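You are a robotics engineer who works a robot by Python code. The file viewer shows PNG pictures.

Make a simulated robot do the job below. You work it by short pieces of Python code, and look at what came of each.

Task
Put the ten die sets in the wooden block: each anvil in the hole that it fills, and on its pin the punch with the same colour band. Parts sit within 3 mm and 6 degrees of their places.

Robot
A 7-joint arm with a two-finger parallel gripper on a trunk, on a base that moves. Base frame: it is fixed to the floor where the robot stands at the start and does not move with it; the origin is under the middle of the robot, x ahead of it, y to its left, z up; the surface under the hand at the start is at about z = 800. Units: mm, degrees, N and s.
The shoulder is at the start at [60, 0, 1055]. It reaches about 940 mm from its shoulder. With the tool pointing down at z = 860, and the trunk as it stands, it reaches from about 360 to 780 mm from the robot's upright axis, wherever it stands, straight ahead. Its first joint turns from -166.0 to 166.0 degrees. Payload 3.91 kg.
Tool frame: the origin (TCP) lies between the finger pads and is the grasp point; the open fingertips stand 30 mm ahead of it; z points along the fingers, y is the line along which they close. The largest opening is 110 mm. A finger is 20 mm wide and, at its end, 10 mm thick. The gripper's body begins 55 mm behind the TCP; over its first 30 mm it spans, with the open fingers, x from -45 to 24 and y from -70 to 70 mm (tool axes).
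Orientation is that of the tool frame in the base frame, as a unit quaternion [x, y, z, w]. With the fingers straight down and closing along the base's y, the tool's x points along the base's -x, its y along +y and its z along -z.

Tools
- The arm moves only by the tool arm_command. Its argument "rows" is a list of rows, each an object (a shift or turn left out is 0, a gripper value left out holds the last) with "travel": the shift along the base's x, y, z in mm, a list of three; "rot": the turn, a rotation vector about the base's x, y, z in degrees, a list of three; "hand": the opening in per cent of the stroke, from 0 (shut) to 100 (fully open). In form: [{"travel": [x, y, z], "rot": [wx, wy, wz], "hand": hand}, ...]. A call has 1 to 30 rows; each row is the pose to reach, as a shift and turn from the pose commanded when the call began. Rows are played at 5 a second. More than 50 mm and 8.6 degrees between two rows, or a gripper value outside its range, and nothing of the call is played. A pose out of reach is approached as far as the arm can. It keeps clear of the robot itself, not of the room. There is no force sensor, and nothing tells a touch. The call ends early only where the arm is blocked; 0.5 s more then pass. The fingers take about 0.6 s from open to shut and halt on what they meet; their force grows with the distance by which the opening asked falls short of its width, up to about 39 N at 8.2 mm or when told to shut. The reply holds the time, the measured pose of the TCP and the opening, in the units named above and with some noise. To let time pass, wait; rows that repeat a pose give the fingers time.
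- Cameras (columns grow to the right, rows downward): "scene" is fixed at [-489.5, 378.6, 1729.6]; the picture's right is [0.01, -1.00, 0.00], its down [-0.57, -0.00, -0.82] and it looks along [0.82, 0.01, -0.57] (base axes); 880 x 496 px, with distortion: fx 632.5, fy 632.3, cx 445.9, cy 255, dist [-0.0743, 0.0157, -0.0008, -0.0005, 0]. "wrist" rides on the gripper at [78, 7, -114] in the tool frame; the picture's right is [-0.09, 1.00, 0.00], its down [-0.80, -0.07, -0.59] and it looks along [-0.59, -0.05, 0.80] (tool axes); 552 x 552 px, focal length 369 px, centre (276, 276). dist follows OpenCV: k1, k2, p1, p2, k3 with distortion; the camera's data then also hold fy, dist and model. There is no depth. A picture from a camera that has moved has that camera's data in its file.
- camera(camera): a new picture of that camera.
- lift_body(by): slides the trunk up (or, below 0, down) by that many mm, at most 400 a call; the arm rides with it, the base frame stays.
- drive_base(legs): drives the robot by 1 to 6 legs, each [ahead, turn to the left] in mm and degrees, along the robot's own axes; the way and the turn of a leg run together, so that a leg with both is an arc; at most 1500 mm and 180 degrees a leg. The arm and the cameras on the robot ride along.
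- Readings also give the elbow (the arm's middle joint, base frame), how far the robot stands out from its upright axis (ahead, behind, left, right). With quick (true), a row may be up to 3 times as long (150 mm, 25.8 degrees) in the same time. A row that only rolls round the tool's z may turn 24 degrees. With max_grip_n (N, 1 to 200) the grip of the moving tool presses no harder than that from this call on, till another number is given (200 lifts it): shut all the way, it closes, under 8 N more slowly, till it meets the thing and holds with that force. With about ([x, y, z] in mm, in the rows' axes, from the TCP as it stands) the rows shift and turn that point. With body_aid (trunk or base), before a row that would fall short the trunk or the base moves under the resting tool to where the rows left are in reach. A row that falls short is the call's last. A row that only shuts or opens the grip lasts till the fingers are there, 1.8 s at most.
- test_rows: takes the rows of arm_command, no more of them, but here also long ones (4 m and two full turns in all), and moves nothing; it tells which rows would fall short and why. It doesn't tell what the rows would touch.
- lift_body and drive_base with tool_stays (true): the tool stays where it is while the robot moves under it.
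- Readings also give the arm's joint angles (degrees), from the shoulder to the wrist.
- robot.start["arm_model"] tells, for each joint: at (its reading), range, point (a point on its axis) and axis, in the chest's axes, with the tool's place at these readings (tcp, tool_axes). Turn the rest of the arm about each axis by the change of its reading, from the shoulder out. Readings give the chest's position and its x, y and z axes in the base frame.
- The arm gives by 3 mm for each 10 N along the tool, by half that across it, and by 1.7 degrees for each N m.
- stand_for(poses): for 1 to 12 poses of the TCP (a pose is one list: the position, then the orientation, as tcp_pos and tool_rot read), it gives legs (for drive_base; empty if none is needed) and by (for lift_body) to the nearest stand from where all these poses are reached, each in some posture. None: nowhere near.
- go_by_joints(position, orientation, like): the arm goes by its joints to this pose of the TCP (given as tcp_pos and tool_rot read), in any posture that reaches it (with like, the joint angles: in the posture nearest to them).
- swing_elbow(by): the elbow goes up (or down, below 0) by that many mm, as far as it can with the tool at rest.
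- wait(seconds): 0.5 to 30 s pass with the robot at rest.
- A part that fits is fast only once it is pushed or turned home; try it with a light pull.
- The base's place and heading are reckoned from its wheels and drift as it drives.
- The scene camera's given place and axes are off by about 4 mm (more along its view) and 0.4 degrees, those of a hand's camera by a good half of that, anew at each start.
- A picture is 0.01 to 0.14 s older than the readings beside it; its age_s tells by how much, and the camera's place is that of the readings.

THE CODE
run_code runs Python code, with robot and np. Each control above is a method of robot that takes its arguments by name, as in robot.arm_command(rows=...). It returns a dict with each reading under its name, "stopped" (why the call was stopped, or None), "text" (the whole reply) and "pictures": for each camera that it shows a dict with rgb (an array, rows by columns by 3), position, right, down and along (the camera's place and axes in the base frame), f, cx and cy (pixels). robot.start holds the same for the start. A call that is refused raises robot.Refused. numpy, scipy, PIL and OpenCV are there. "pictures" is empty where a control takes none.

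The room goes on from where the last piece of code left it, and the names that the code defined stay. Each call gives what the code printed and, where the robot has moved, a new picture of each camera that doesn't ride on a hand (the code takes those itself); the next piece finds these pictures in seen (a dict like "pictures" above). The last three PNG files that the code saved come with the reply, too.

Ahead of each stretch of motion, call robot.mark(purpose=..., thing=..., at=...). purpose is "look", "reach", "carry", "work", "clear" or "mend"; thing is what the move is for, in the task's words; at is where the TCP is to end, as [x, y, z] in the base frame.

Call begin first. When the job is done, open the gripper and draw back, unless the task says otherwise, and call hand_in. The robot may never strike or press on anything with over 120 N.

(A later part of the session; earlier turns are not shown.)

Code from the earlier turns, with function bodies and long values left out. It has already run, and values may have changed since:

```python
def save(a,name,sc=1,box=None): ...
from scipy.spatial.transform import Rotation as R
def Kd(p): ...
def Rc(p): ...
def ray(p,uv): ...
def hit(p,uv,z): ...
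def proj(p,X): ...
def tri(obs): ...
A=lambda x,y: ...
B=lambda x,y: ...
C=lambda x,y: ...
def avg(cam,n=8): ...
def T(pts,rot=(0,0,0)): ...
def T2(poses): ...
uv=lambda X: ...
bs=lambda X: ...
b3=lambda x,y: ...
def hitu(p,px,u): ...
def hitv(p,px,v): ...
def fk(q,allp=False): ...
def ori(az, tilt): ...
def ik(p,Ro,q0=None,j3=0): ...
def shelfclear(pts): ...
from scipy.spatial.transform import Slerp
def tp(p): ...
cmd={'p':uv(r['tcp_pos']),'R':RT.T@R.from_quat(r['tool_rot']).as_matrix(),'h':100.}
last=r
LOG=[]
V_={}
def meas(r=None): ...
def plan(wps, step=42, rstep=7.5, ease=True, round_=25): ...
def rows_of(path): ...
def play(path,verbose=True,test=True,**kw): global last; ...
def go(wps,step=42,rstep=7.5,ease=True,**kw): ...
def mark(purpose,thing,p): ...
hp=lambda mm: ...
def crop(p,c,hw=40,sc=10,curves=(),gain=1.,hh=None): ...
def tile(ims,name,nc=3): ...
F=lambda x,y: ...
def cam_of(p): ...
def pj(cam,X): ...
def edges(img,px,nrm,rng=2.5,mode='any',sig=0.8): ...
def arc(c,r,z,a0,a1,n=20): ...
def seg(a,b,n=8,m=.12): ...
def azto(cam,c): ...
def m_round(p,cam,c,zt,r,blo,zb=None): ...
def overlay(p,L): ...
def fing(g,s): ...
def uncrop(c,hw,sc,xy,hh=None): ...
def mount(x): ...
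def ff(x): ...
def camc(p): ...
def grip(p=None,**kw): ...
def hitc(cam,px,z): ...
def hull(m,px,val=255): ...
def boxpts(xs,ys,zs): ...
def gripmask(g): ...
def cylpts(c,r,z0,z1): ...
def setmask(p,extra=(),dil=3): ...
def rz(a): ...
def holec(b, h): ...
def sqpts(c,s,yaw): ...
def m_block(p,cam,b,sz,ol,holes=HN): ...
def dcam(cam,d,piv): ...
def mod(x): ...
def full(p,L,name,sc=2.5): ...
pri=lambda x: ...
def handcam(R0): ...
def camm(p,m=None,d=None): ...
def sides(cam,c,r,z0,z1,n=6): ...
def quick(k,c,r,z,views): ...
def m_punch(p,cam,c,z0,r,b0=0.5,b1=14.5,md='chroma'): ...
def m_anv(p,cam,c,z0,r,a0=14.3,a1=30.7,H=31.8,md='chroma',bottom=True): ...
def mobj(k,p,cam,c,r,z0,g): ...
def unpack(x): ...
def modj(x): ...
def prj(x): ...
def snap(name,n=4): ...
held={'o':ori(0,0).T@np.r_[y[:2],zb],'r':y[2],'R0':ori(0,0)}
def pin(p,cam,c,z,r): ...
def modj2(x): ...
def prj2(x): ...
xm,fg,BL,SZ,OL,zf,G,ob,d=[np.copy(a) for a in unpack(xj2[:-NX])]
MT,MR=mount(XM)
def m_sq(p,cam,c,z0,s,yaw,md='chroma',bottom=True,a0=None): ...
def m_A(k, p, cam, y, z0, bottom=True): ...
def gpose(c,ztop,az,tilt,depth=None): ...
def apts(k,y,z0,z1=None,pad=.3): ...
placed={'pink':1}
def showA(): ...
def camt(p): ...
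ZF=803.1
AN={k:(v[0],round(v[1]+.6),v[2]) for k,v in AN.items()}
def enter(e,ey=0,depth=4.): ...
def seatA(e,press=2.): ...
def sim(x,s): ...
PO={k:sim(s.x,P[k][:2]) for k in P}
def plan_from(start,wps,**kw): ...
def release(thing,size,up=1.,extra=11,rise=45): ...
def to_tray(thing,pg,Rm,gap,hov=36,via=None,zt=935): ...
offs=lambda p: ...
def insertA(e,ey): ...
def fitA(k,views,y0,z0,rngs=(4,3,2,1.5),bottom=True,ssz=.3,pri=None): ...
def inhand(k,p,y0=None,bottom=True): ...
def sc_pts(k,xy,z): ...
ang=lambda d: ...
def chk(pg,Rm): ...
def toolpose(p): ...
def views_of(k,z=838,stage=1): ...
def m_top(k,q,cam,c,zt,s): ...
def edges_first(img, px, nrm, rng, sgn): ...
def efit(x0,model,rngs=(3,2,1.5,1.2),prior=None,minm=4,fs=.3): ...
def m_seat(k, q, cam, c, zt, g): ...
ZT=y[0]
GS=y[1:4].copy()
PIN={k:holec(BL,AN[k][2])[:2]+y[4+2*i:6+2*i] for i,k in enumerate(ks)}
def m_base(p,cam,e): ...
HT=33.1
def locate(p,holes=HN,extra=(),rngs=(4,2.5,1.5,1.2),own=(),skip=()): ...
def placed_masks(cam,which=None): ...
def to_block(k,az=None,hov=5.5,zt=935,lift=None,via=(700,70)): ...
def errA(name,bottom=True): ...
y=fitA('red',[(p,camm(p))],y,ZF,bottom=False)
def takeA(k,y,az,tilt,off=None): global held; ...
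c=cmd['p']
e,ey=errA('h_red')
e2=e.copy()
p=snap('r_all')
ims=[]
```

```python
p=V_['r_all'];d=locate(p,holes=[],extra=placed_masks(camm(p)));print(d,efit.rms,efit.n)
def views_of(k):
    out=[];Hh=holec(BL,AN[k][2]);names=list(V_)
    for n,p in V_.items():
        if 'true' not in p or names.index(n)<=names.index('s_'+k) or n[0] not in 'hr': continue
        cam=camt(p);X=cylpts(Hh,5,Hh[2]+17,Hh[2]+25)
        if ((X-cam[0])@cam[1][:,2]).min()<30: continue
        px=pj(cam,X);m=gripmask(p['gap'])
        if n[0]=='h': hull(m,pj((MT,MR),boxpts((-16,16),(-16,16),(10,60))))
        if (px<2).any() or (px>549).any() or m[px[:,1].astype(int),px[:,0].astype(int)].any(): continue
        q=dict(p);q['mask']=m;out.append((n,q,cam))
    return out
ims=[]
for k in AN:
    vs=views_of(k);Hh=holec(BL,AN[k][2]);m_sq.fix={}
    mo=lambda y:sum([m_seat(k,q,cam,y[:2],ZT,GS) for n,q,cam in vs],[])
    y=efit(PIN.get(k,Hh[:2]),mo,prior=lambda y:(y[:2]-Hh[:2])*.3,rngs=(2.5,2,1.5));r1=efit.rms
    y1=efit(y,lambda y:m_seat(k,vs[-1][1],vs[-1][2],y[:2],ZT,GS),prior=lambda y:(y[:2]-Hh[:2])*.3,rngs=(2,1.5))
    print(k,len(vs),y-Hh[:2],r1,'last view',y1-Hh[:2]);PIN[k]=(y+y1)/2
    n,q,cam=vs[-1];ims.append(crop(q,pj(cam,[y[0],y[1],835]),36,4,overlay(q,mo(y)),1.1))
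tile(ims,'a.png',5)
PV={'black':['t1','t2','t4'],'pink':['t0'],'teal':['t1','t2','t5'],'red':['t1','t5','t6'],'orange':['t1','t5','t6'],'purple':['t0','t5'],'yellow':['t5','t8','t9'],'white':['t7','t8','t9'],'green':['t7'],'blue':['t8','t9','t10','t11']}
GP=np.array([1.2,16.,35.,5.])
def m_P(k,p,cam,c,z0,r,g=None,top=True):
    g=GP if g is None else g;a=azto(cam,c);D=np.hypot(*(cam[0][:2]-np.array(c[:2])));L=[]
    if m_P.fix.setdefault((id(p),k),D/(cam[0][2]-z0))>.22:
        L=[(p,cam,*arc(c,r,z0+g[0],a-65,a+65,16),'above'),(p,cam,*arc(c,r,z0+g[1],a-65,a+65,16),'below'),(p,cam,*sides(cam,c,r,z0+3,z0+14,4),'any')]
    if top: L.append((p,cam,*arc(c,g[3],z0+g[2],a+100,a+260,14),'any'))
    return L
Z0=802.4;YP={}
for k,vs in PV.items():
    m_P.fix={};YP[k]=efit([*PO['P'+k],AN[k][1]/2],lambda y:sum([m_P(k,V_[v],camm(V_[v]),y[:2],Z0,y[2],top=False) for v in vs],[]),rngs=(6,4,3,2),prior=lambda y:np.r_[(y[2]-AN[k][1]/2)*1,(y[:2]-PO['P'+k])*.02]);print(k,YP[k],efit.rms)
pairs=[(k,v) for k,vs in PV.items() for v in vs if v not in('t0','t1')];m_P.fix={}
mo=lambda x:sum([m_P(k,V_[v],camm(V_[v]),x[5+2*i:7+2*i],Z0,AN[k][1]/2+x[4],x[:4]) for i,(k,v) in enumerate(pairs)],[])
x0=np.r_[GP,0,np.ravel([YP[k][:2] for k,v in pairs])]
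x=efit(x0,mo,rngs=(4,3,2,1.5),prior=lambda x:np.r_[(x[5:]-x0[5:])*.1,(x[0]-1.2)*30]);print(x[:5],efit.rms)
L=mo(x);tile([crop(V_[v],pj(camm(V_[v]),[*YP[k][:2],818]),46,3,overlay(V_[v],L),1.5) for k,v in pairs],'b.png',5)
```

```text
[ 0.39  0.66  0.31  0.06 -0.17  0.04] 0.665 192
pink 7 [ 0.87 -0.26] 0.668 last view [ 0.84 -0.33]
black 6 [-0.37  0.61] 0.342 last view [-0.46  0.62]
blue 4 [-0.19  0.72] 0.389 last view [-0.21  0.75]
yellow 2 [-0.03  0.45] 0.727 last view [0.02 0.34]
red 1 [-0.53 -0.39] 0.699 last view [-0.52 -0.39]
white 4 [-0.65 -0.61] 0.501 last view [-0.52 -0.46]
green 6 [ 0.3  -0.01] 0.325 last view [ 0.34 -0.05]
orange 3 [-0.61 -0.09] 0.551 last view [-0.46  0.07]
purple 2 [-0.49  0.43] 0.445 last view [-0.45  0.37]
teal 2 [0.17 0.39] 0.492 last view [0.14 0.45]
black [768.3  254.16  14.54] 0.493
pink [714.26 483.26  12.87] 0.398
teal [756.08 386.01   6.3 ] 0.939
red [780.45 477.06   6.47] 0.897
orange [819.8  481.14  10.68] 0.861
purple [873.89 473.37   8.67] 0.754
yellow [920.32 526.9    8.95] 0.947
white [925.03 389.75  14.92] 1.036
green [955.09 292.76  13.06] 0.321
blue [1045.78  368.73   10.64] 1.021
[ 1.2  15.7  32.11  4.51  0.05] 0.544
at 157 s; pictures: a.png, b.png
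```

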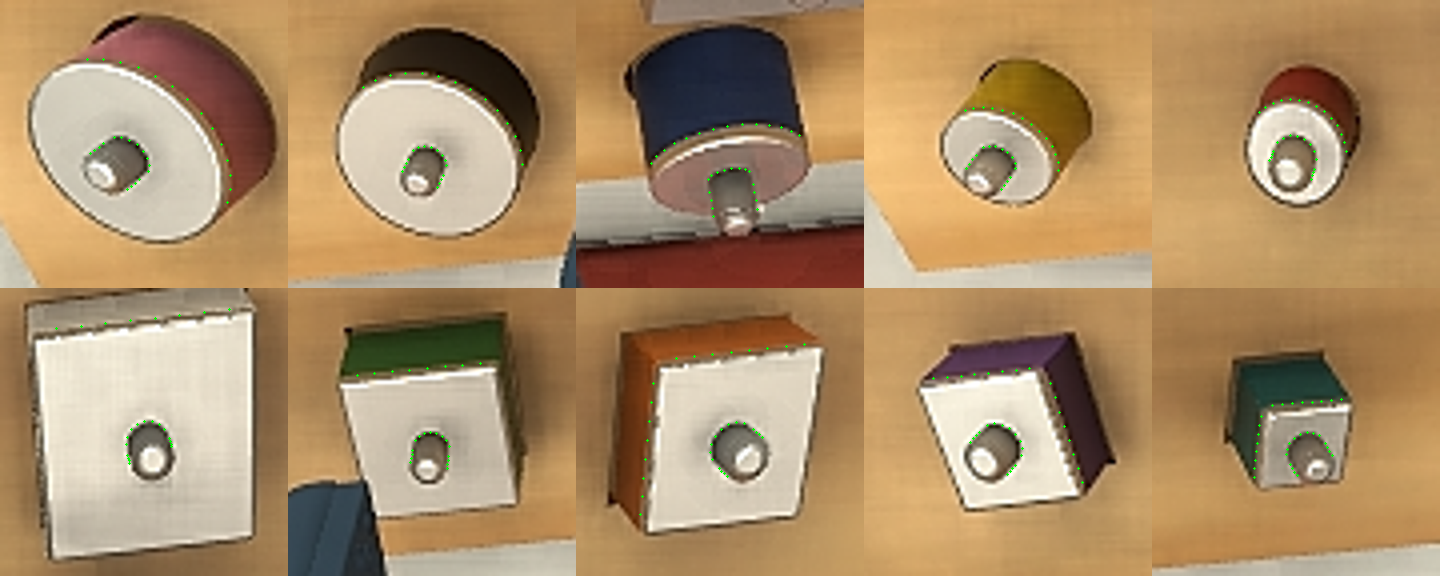

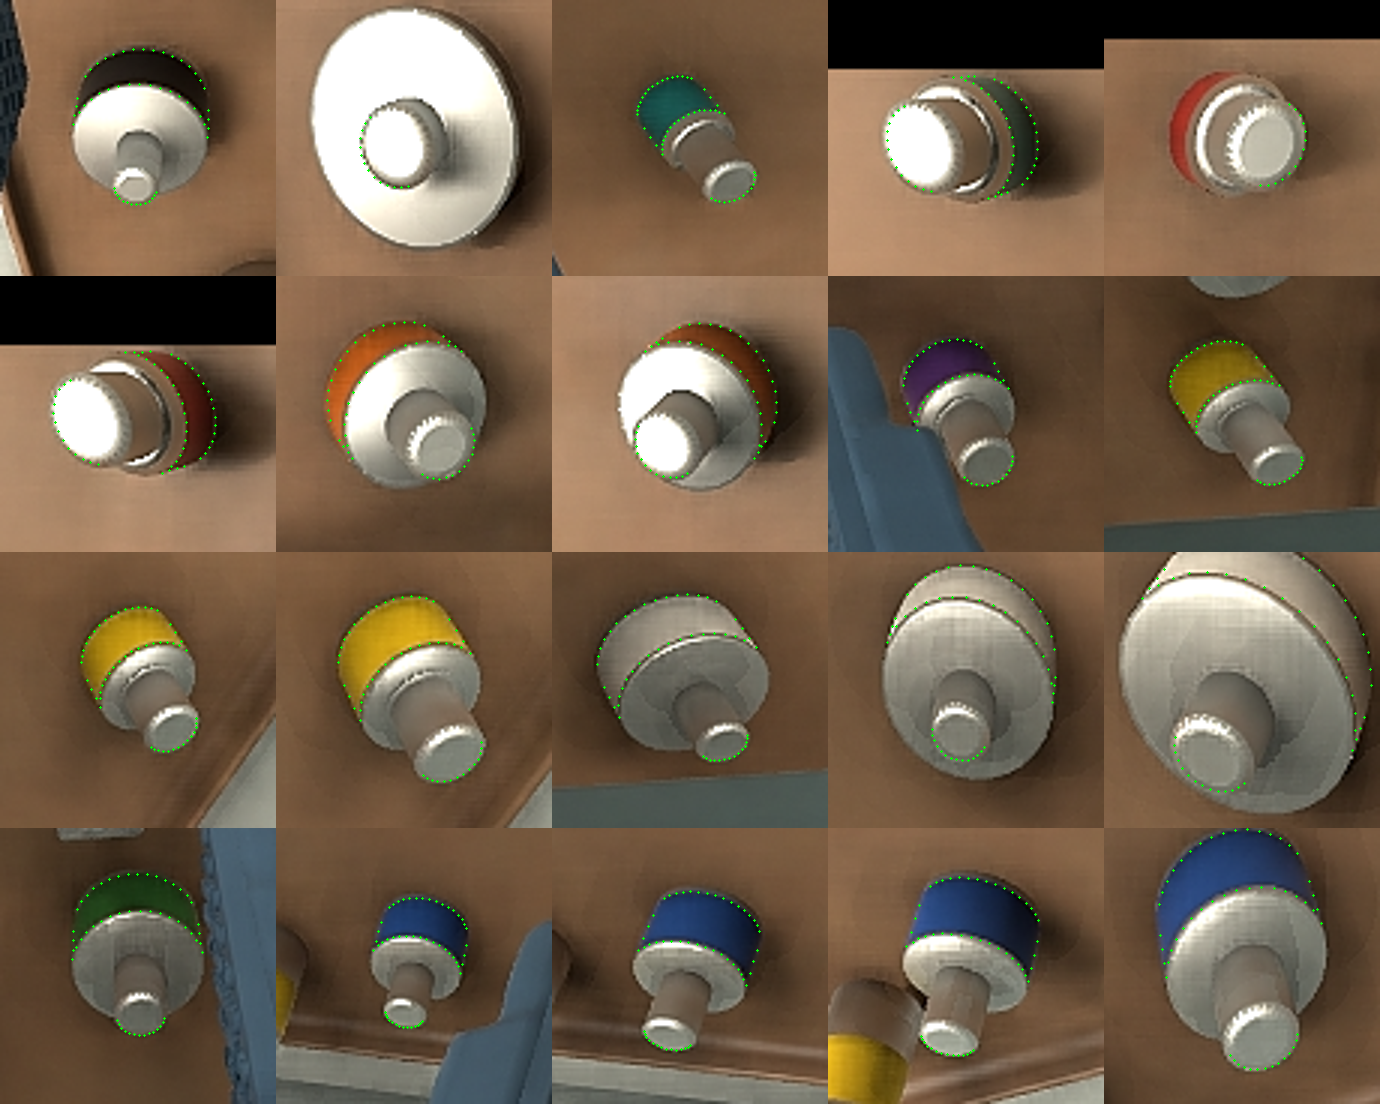

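```python
GP=x[:4].copy()
for k in PV:
    c=[x[5+2*i:7+2*i] for i,(kk,v) in enumerate(pairs) if kk==k]
    YP[k]=np.r_[np.mean(c,0) if c else YP[k][:2],AN[k][1]/2]
def fitP(k,p,cam,y0,z0,rngs=(4,3,2,1.5),pri=None):
    m_P.fix={};y0=np.array(y0,float);mo=lambda y:m_P(k,p,cam,y[:2],z0,y[2])
    y=efit(y0,mo,rngs=rngs,prior=lambda y:np.r_[(y[2]-AN[k][1]/2)*.25/.06,(y[:2]-y0[:2])*.05,pri(y) if pri else []]);fitP.L=mo(y)
    assert np.linalg.norm(y[:2]-y0[:2])<6 and efit.n>15,(y,efit.n)
    return y
def ppose(y,az,tilt): return gpose(y,Z0+4+12,az,tilt,depth=12)
def inhandP(p,y0=None):
    k=held['k'];q=dict(p);q['mask']=gripmask(p['gap']+1.5);hc=handcam(held['R0']);n=held['R0'][:2,1]
    y=fitP(k,q,hc,held['y'] if y0 is None else y0,held['zb'],rngs=(3,2,1.5,1.2),pri=lambda y:[(y[:2]@n)*.25/.08]);held['y']=y
    zb=held['zb'];held['o']=held['R0'].T@np.r_[y[:2],zb];held['px']=pj(hc,np.vstack([cylpts(y,y[2]+.3,zb,zb+18),cylpts(y,5.3,zb+18,zb+33)]))
    inhand.im=crop(q,pj(hc,[y[0],y[1],zb+12]),55,6,overlay(q,fitP.L),1.3);return y
def seeP(k,name):
    p=snap(name);setmask(p,dil=2);y=fitP(k,p,camm(p),YP[k],Z0);print(k,'punch',y,'moved',y[:2]-YP[k][:2],efit.rms,efit.n,offs(p));YP[k]=y;full(p,fitP.L,'c.png',1.6);return p,y
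def takeP(k,y,az,tilt,off):
    global held
    pg,Rm=ppose(y,az,tilt);pg=pg-off
    path=plan([(pg,Rm)],step=22);path.append((pg,Rm,0.));play(path);p=snap('gp_'+k)
    assert abs(last['finger_gap']-(AN[k][1]-1.3))<1.5,last['finger_gap']
    t,Rt=p['tool'];held={'k':k,'R0':Rt,'zb':Z0-t[2],'az':az,'tilt':tilt}
    y0=np.r_[y[:2]-t[:2],y[2]];n=np.array([-np.sin(np.radians(az)),np.cos(np.radians(az))]);y0[:2]-=n*(y0[:2]@n)
    print('in hand',inhandP(p,y0),'expected',y0,held['zb'],efit.rms,efit.n)
def to_pin(az=0,hov=12.5,via=(700,70),back=(-6,-4)):
    k=held['k'];Rm=ori(az,held['tilt']);tgt=np.r_[PIN[k],ZT+hov]-Rm@held['o'];mark('carry',k+' punch',tgt-[0,0,hov]);c=cmd['p']
    Rh=Slerp([0,1],R.from_matrix([cmd['R'],Rm]))(.6).as_matrix()
    go([(c+[0,0,34],None),(c+[*back,75],None),([*via,942],Rh),(tgt+[0,22,56],Rm),(tgt+[0,0,30],Rm),(tgt,Rm)])
def errP(name):
    k=held['k'];p=snap(name);y=inhandP(p);r1=efit.rms
    d=locate(p,holes=[],extra=[held['px']]+placed_masks(camm(p)),own=[held['px']])
    t,Rt=p['true'];e=t+Rt@held['o']-np.r_[PIN[k],ZT]
    print('y',y,r1,'| d',d,efit.rms,efit.n,'| true-cmd',t-cmd['p'],'\n bottom-pin',e,'lean',R.from_matrix(Rt@held['R0'].T).as_euler('xyz',degrees=True)[:2]);errA.p=p;return e
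def showP():
    p=errA.p;tile([inhand.im,crop(p,pj(handcam(held['R0']),[*held['y'][:2],held['zb']]),55,6,overlay(p,p['L']),1.1)],'b.png');q=dict(p);q.pop('mask');full(q,[(q,)+l[1:] for l in p['L']],'a.png',2)
k='black';pg,Rm=ppose(YP[k],0,0)
mark('reach','black punch',pg)
go([([700,70,940],Rm,hp(44)),(pg+[-10,-12,78],Rm,hp(44)),(pg+[0,0,45],Rm,hp(44))]);p,y=seeP(k,'u_'+k);print(last['joint angles'])
```

```text
t 160.3 cmd [768.54 253.88 881.4 ] err [ 1.12 -1.21 -2.9 ] rot [-0.25 -0.07 -0.09] gap 43.9 elb [ 529.   65. 1259.] ch 1005.1  {"joints allow a turn about the tool's z of": [220.0, -230.0]}
black punch [768.73 253.87  14.89] moved [ 0.19 -0.  ] 0.518 50 [ 0.6  -0.51 -1.45]
[41.9, 45.5, 60.5, 108.8, -48.7, 56.1, 43.9]
at 160 s; pictures: scene, c.png
```

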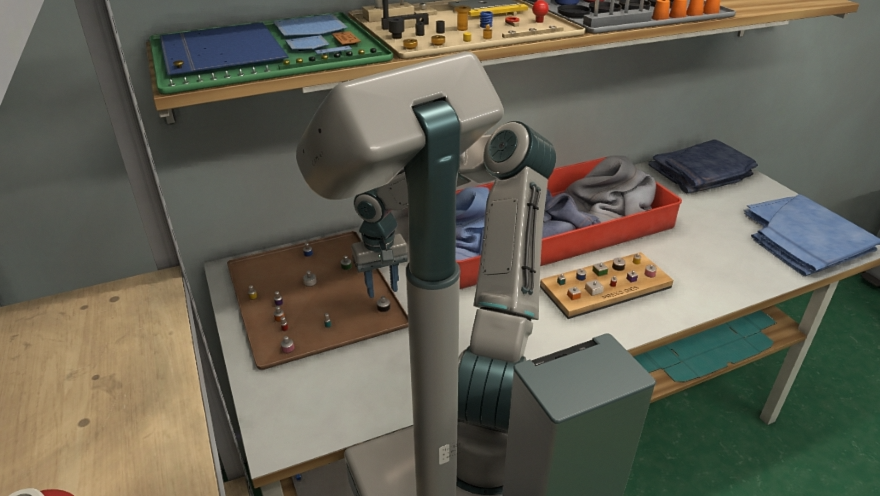

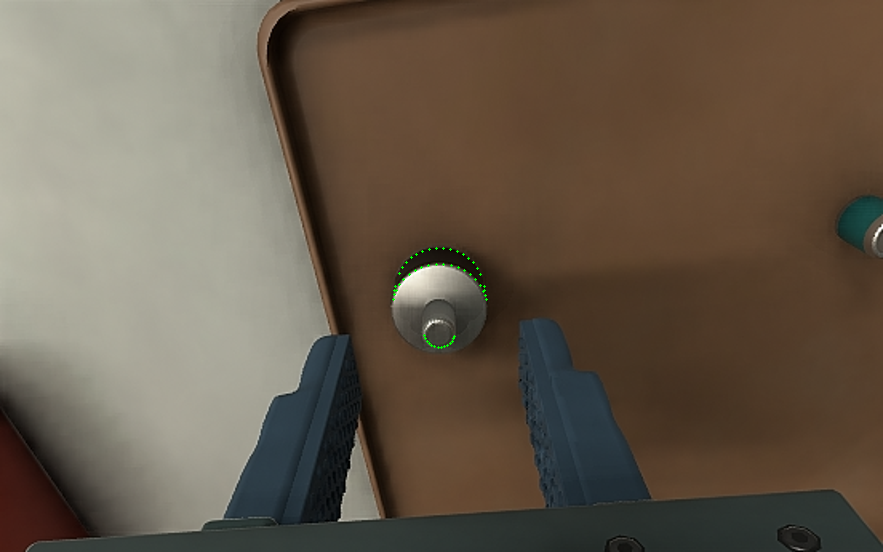

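```python
print('rim inner/outer',hitc(camm(p),[(326/1.6,250/1.6),(308/1.6,250/1.6)],808))
def takeP(k,y,az,tilt,off,gap=None):
    global held
    pg,Rm=ppose(y,az,tilt);pg=pg-off
    h=None if gap is None else hp(gap)
    path=plan([(pg+[0,0,20],Rm,h),(pg,Rm,h)],step=24);path.append((pg,Rm,0.));play(path);p=snap('gp_'+k)
    assert abs(last['finger_gap']-(AN[k][1]-1.3))<1.5,last['finger_gap']
    t,Rt=p['tool'];held={'k':k,'R0':Rt,'zb':Z0-t[2],'az':az,'tilt':tilt}
    y0=np.r_[y[:2]-t[:2],y[2]];n=np.array([-np.sin(np.radians(az)),np.cos(np.radians(az))]);y0[:2]-=n*(y0[:2]@n)
    print('in hand',inhandP(p,y0),'expected',y0,held['zb'],efit.rms,efit.n)
rim=hitc(camm(p),[(326/1.6,250/1.6)],808)[0,1];assert y[1]-19-10-rim>2,rim
takeP(k,y,0,0,offs(p)*.5,gap=38)
to_pin();e=errP('hp_'+k);showP()
```

```text
rim inner/outer [[750.2  219.85 808.  ]
 [749.7  214.22 808.  ]]
t 162.0 cmd [768.43 254.13 837.13] err [ 1.28  0.91 -0.53] rot [-0.11  0.02 -0.09] gap 29.0 elb [ 551.   67. 1240.] ch 1004.8  {"joints allow a turn about the tool's z of": [220.0, -230.0]}
in hand [-0.69  0.09 15.06] expected [-0.46  0.   14.89] -34.45460135424503 0.531 45
t 166.2 cmd [ 678.78 -315.7   887.23] err [ 0.65  0.17 -1.53] rot [0.   0.   0.02] gap 29.0 elb [ 391. -120. 1144.] ch 1004.7  {"joints allow a turn about the tool's z of": [240.0, -150.0]}
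y [-0.63 -0.06 15.19] 0.388 | d [ 0.83  0.42 -0.48  0.1  -0.1   0.05] 0.553 209 | true-cmd [ 1.18  0.51 -0.96] 
 bottom-pin [ 1.28  0.41 11.54] lean [0.08 0.1 ]
at 166 s; pictures: scene, b.png, a.png
```

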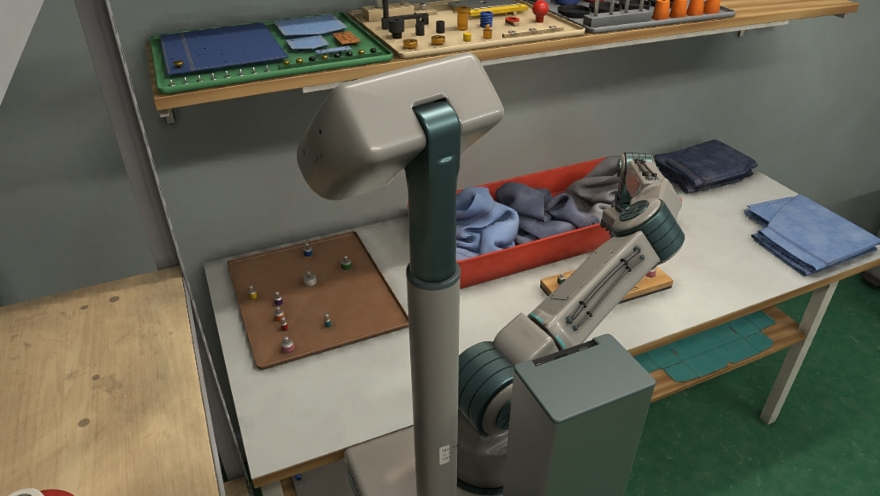

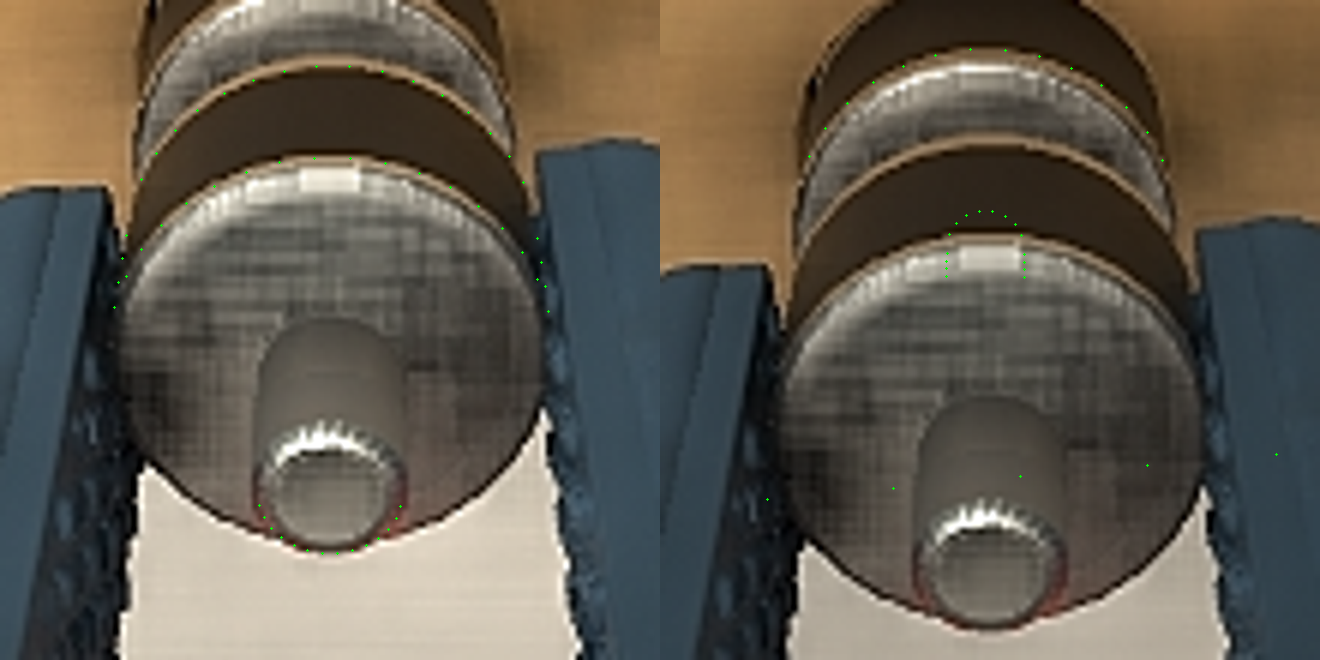

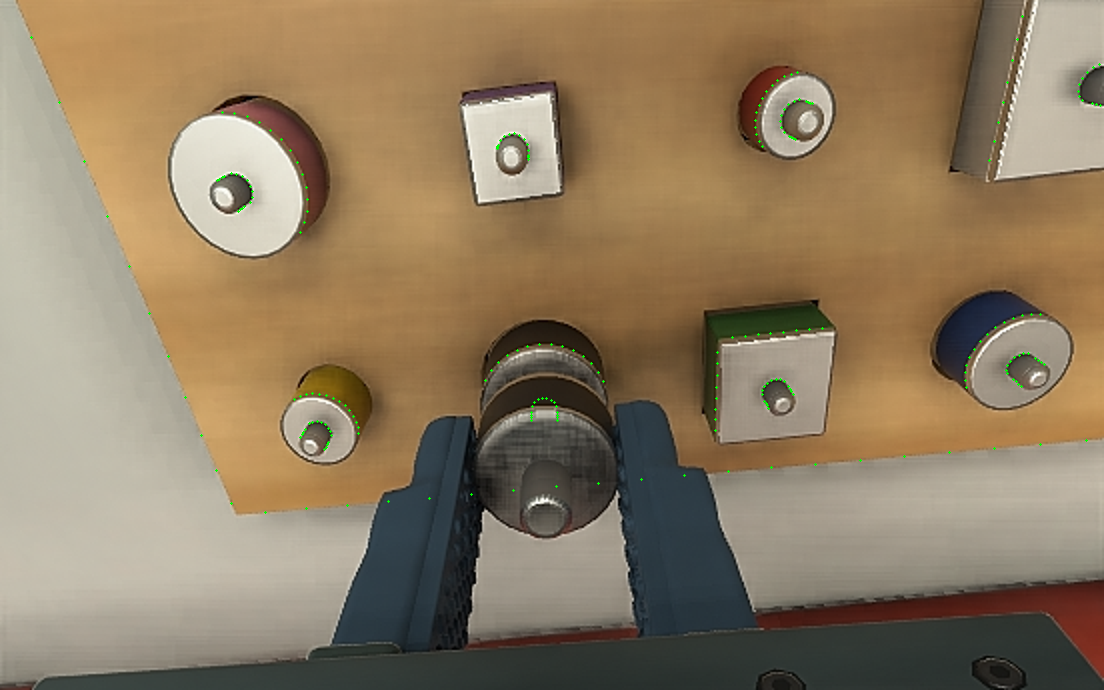

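```python
def insertP(e):
    k=held['k'];tr=errA.p['true'][0]-cmd['p'];e=e.copy();e[:2]-=.35*(tr[:2]-[.4,.25]);e[2]-=.5*(tr[2]+.5)
    c=cmd['p']-np.r_[e[:2],0];Rm=cmd['R'];h=e[2]
    play([(c-[0,0,max(h-11,0)],Rm,0),(c-[0,0,h-8.3],Rm,0),(c-[0,0,h-4],Rm,0)])
    e=errP('ip_'+k)
    if e[2]>5.7: showP();print('NOT ON');return False
    return seatP(e)
def seatP(e):
    k=held['k'];c=cmd['p']-np.r_[e[:2]*.4,0];dz=e[2]+2
    play([(c-[0,0,dz*f],cmd['R'],0) for f in(.6,1)]);e=errP('sp_'+k);showP();return abs(e[2])<1.3
print(insertP(e))
```

```text
t 167.2 cmd [ 677.77 -316.02  879.46] err [ 1.8   0.31 -1.06] rot [0.   0.   0.02] gap 29.0 elb [ 391. -118. 1144.] ch 1004.7  {"joints allow a turn about the tool's z of": [240.0, -150.0]}
y [-0.64 -0.08 15.19] 0.401 | d [ 0.21  0.29 -0.09  0.04  0.03  0.  ] 0.52 198 | true-cmd [ 1.37  0.27 -0.85] 
 bottom-pin [ 0.37 -0.11  3.88] lean [0.16 0.23]
t 167.8 cmd [ 677.62 -315.97  873.58] err [2.11 0.64 1.72] rot [-0.14 -0.09  0.02] gap 29.0 elb [ 391. -123. 1141.] ch 1004.8  {"joints allow a turn about the tool's z of": [240.0, -150.0]}
y [-0.63 -0.06 15.2 ] 0.388 | d [ 0.46  0.   -0.29  0.15  0.11  0.  ] 0.468 182 | true-cmd [1.5  0.09 0.86] 
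 bottom-pin [ 0.43 -0.28 -0.29] lean [0.07 0.11]
True
at 168 s; pictures: scene, b.png, a.png
```

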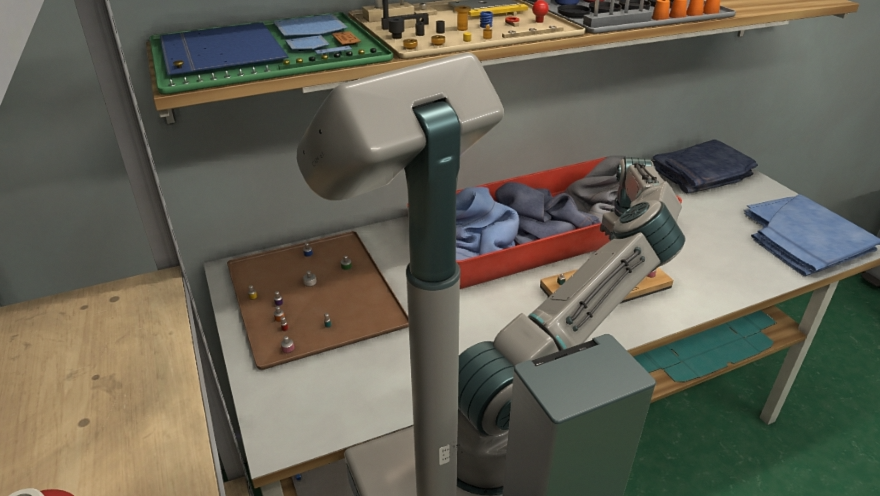

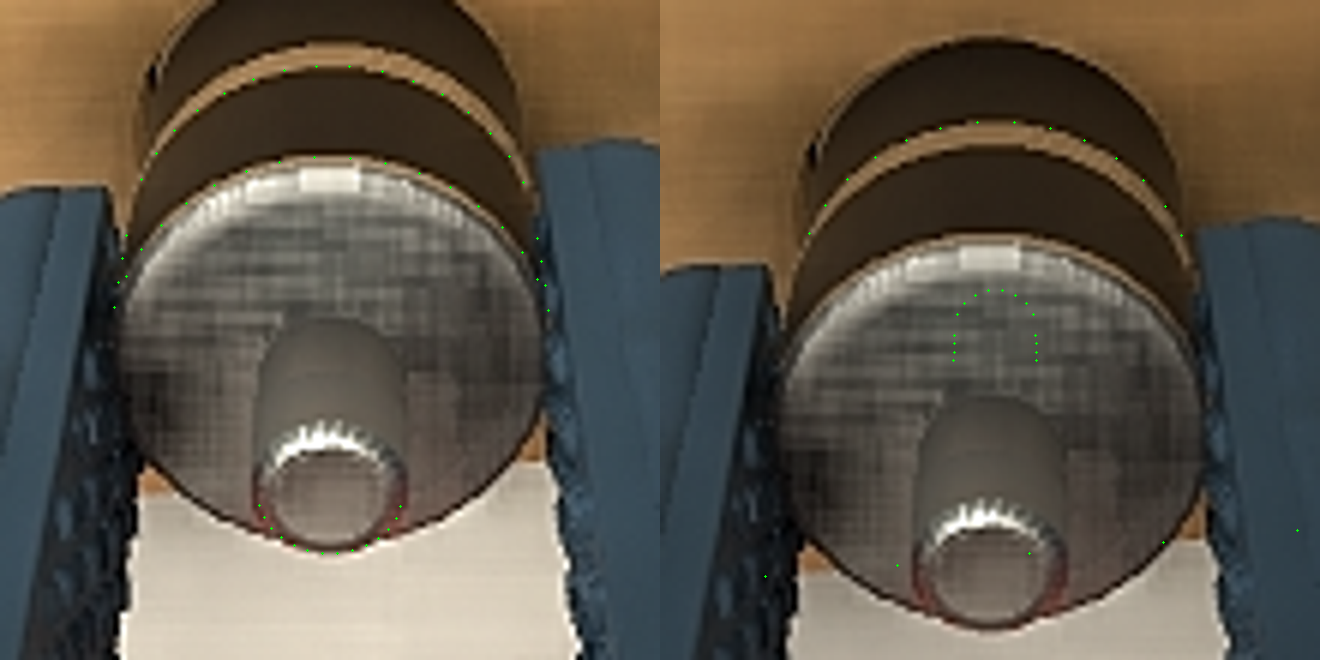

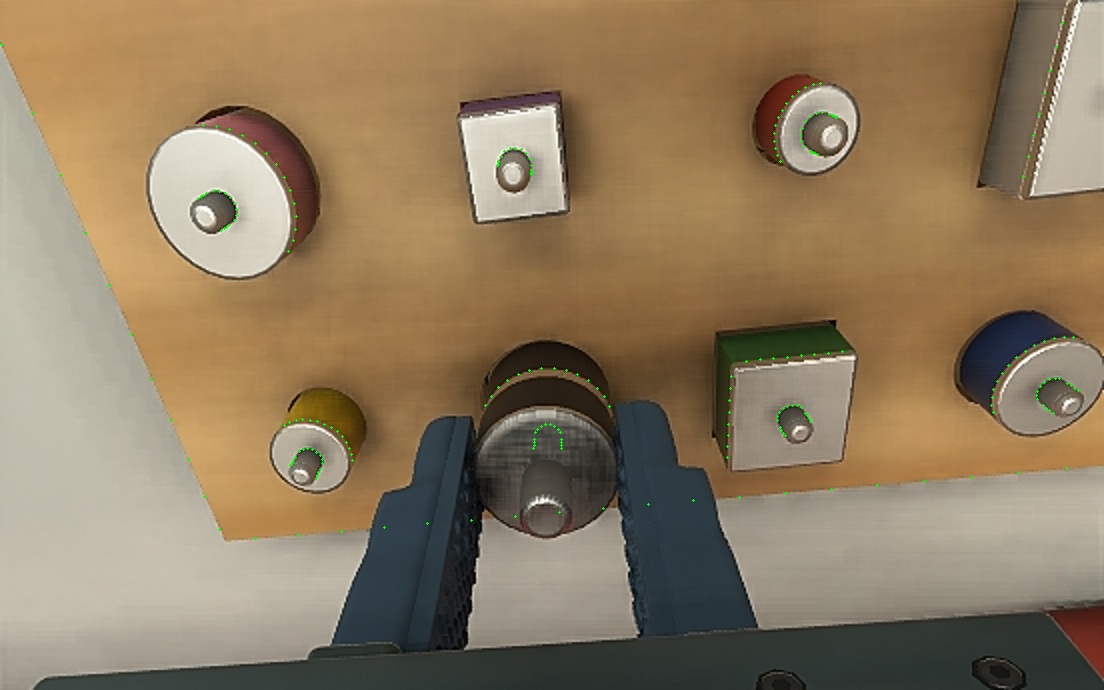

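```python
def releaseP(k):
    release(k+' punch',AN[k][1],up=1.5,extra=9,rise=48);placed[k]=2
def fetchP(k,az,tilt=0,azb=0,extra=12,via=(700,70),back=(-6,-4)):
    pg,Rm=ppose(YP[k],az,tilt);g=hp(AN[k][1]+extra);mark('reach',k+' punch',pg)
    Rh=Slerp([0,1],R.from_matrix([cmd['R'],Rm]))(.45).as_matrix()
    go([(np.r_[.7*cmd['p'][:2]+.3*np.array([700,60]),938],None,None),([*via,940],Rh,g),(pg+[-10,-12,78],Rm,g),(pg+[0,0,45],Rm,g)])
    p,y=seeP(k,'u_'+k)
    takeP(k,y,az,tilt,offs(p)*.5);to_pin(azb,via=via,back=back);e=errP('hp_'+k);showP();return e
releaseP('black');e=fetchP('pink',8)
```

```text
t 173.9 cmd [714.26 483.26 881.4 ] err [ 1.21 -1.01 -1.9 ] rot [-0.18  0.37 -0.3 ] gap 38.7 elb [ 578.  207. 1253.] ch 1005.0  {"joints allow a turn about the tool's z of": [200.0, -250.0]}
pink punch [715.95 482.12  12.92] moved [ 1.69 -1.14] 0.809 49 [ 0.67 -0.5  -1.07]
t 175.5 cmd [715.62 482.37 836.93] err [ 0.32 -0.32 -1.33] rot [-0.08  0.24  0.06] gap 24.9 elb [ 596.  210. 1232.] ch 1005.0  {"joints allow a turn about the tool's z of": [200.0, -250.0]}
in hand [ 0.12  0.06 13.25] expected [ 0.56  0.08 12.92] -33.68846096092295 0.672 42
t 180.9 cmd [ 625.46 -371.5   886.46] err [-2.73  1.36 -0.36] rot [-0.09  0.14 -0.09] gap 24.8 elb [ 367. -132. 1130.] ch 1004.2  {"joints allow a turn about the tool's z of": [230.0, -140.0]}
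y [-0.39 -0.39 12.86] 0.729 | d [-0.84  0.57  0.41 -0.04 -0.13  0.04] 0.463 189 | true-cmd [-2.88  1.26  0.24] 
 bottom-pin [-3.47  0.87 12.73] lean [ 0.11 -0.33]
at 181 s; pictures: scene, c.png, b.png, a.png
```

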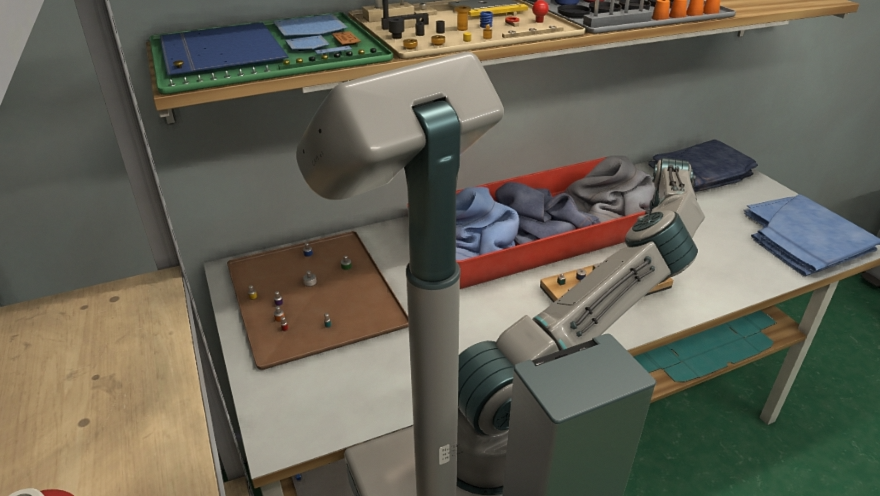

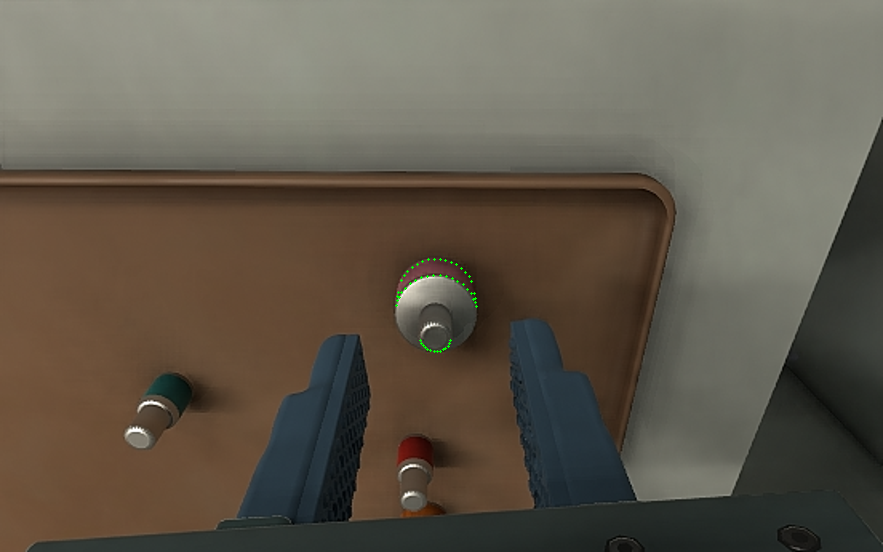

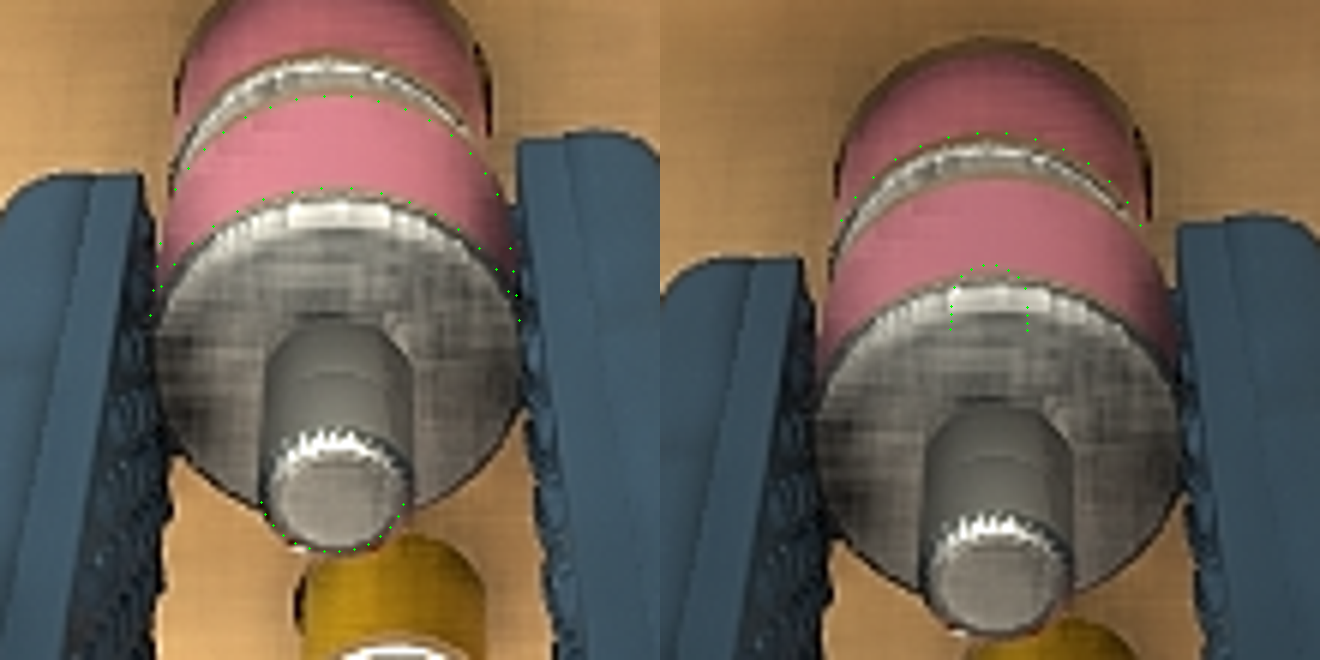

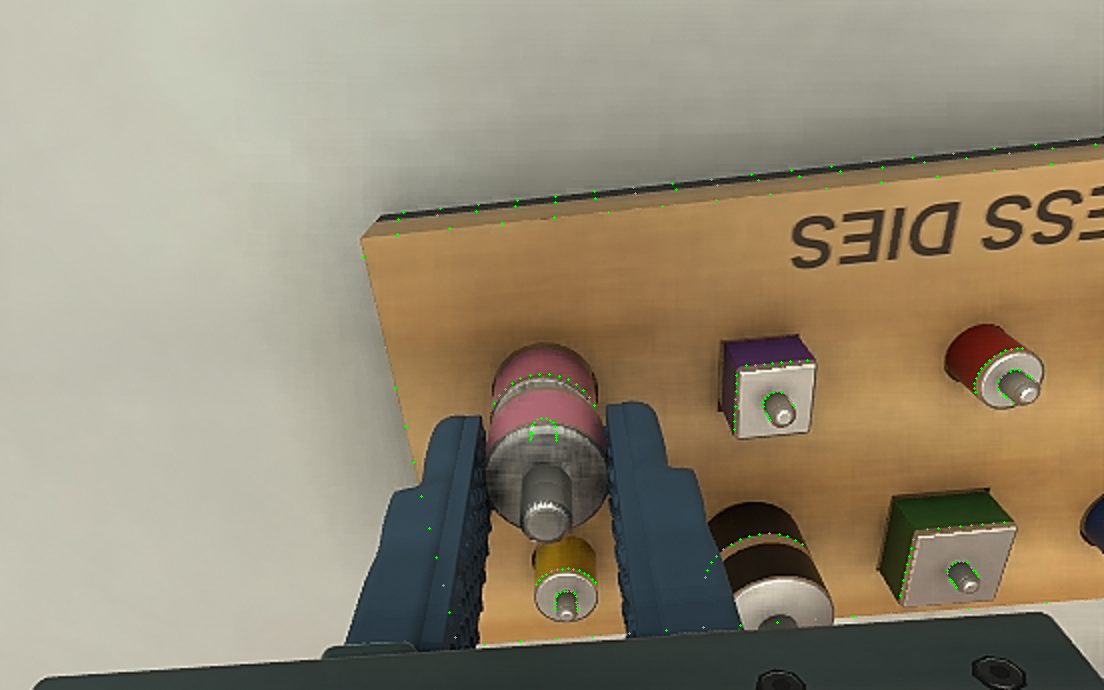

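```python
def inhandP(p,y0=None):
    k=held['k'];q=dict(p);q['mask']=gripmask(p['gap']+1.5);hc=handcam(held['R0']);n=held['R0'][:2,1]
    y=fitP(k,q,hc,held['y'] if y0 is None else y0,held['zb'],rngs=(3,2,1.5,1.2),pri=lambda y:[(y[:2]@n)*.25/.025,(y[2]-AN[k][1]/2-.05)*.25/.02]);held['y']=y
    zb=held['zb'];held['o']=held['R0'].T@np.r_[y[:2],zb];held['px']=pj(hc,np.vstack([cylpts(y,y[2]+.3,zb,zb+18),cylpts(y,5.3,zb+18,zb+33)]))
    inhand.im=crop(q,pj(hc,[y[0],y[1],zb+12]),55,6,overlay(q,fitP.L),1.3);return y
print([ (l[1]['clock'],l[0]['p']) for l in LOG[-3:]])
c=cmd['p']+[1.6,-.5,-1.5];play([(c,cmd['R'],0)]);e=errP('hp2_pink');showP()
```

```text
[(173.9, array([714.26, 483.26, 881.4 ])), (175.5, array([715.62, 482.37, 836.93])), (180.9, array([ 625.46, -371.5 ,  886.46]))]
t 181.6 cmd [ 627.06 -372.    884.96] err [-0.68  0.71  0.04] rot [ 0.02  0.11 -0.09] gap 24.8 elb [ 372. -133. 1128.] ch 1004.2  {"joints allow a turn about the tool's z of": [230.0, -140.0]}
y [-0.69 -0.12 13.03] 0.927 | d [-0.53  0.59 -0.23  0.02 -0.1  -0.01] 0.501 194 | true-cmd [-1.16  1.46 -0.01] 
 bottom-pin [-0.39  0.91 10.98] lean [ 0.16 -0.34]
at 182 s; pictures: scene, b.png, a.png
```

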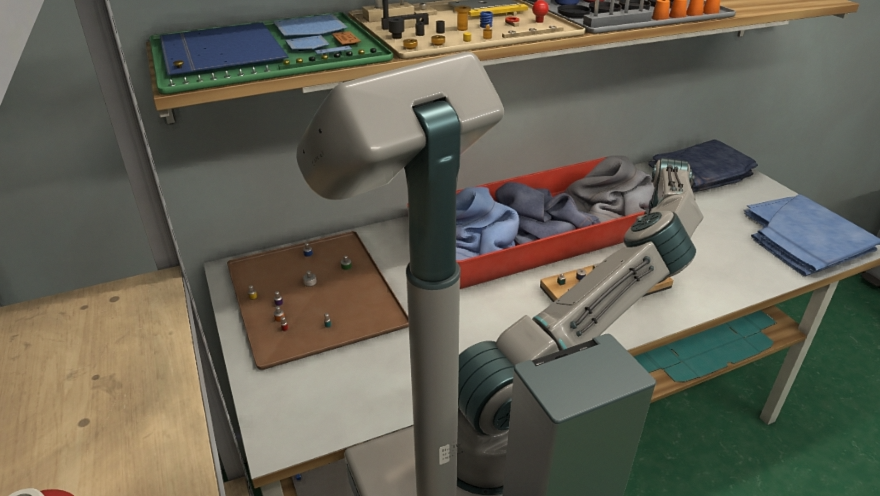

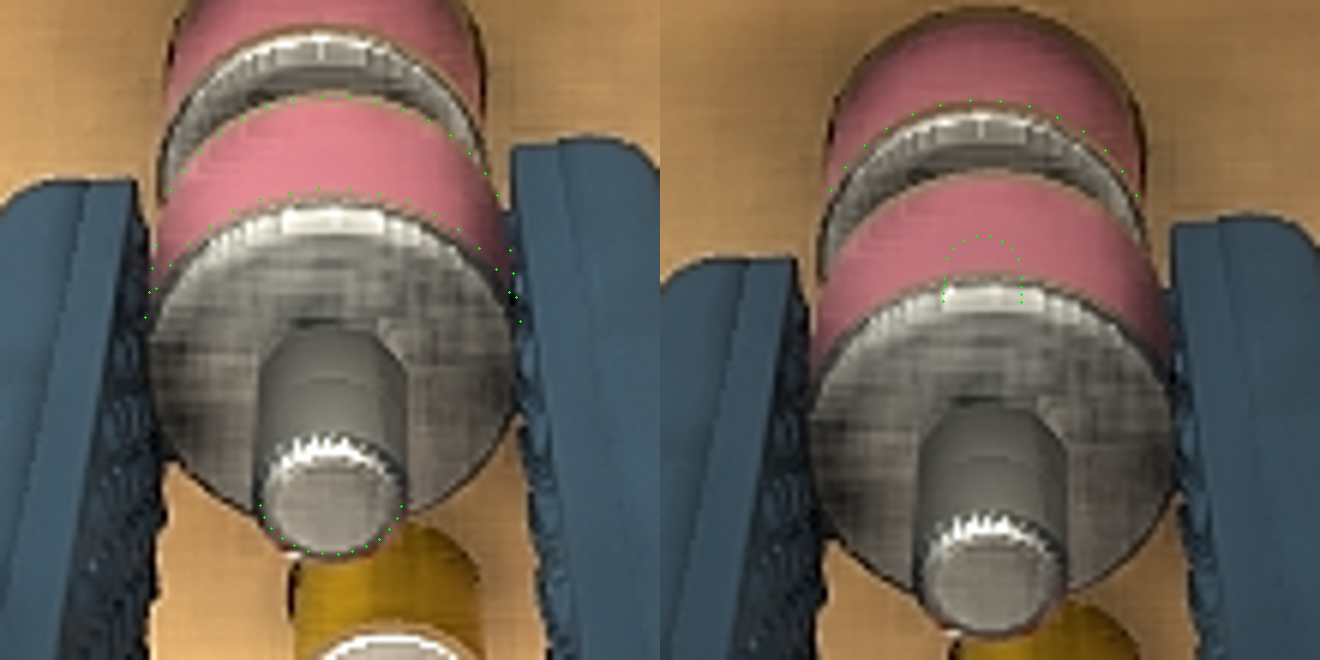

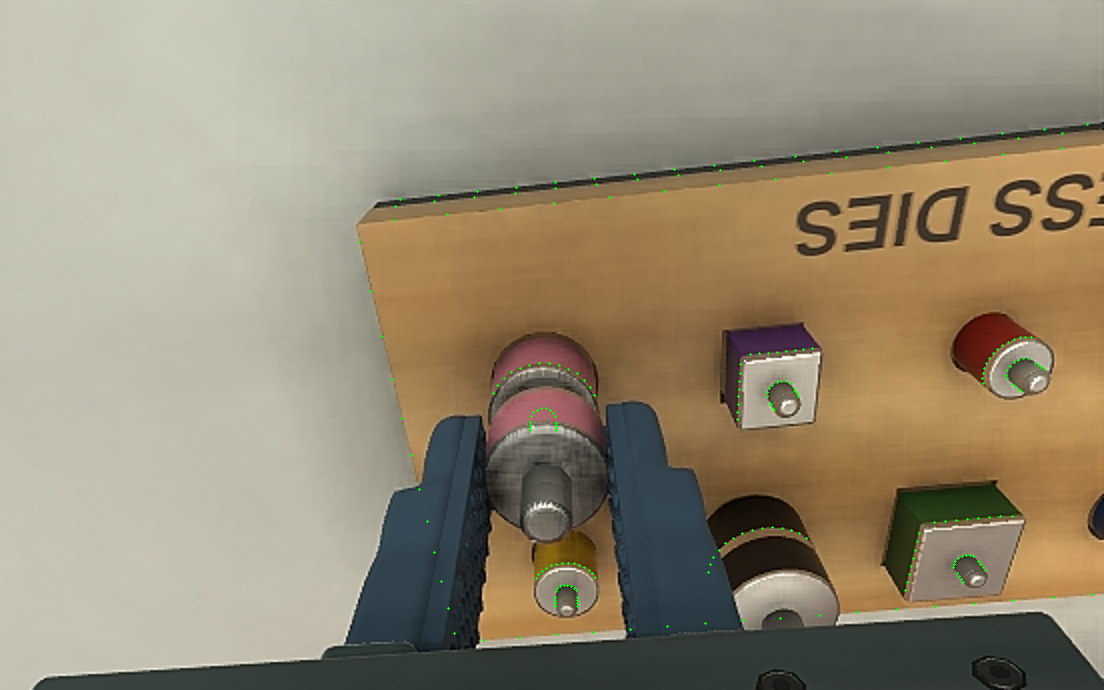

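```python
e2=e.copy();e2[0]+=.5;print(insertP(e2))
```

```text
t 182.6 cmd [ 626.4  -372.49  878.22] err [ 0.97 -0.   -0.92] rot [ 0.02  0.11 -0.09] gap 24.8 elb [ 372. -133. 1125.] ch 1004.2  {"joints allow a turn about the tool's z of": [230.0, -140.0]}
y [-0.28 -0.07 13.03] 0.722 | d [-0.95  0.49  0.13 -0.02 -0.12 -0.1 ] 0.461 184 | true-cmd [-0.55  0.51 -0.15] 
 bottom-pin [ 0.02 -0.55  4.11] lean [ 0.14 -0.43]
t 183.3 cmd [ 626.39 -372.27  872.11] err [1.48 0.43 1.99] rot [-0.09  0.14 -0.09] gap 24.8 elb [ 370. -133. 1124.] ch 1004.3  {"joints allow a turn about the tool's z of": [240.0, -140.0]}
y [-0.4  -0.05 13.03] 0.647 | d [-0.32  0.63  0.3  -0.11 -0.09 -0.06] 0.344 165 | true-cmd [-0.07  0.7   1.32] 
 bottom-pin [ 0.35 -0.14 -0.53] lean [ 0.07 -0.39]
True
at 183 s; pictures: scene, b.png, a.png
```

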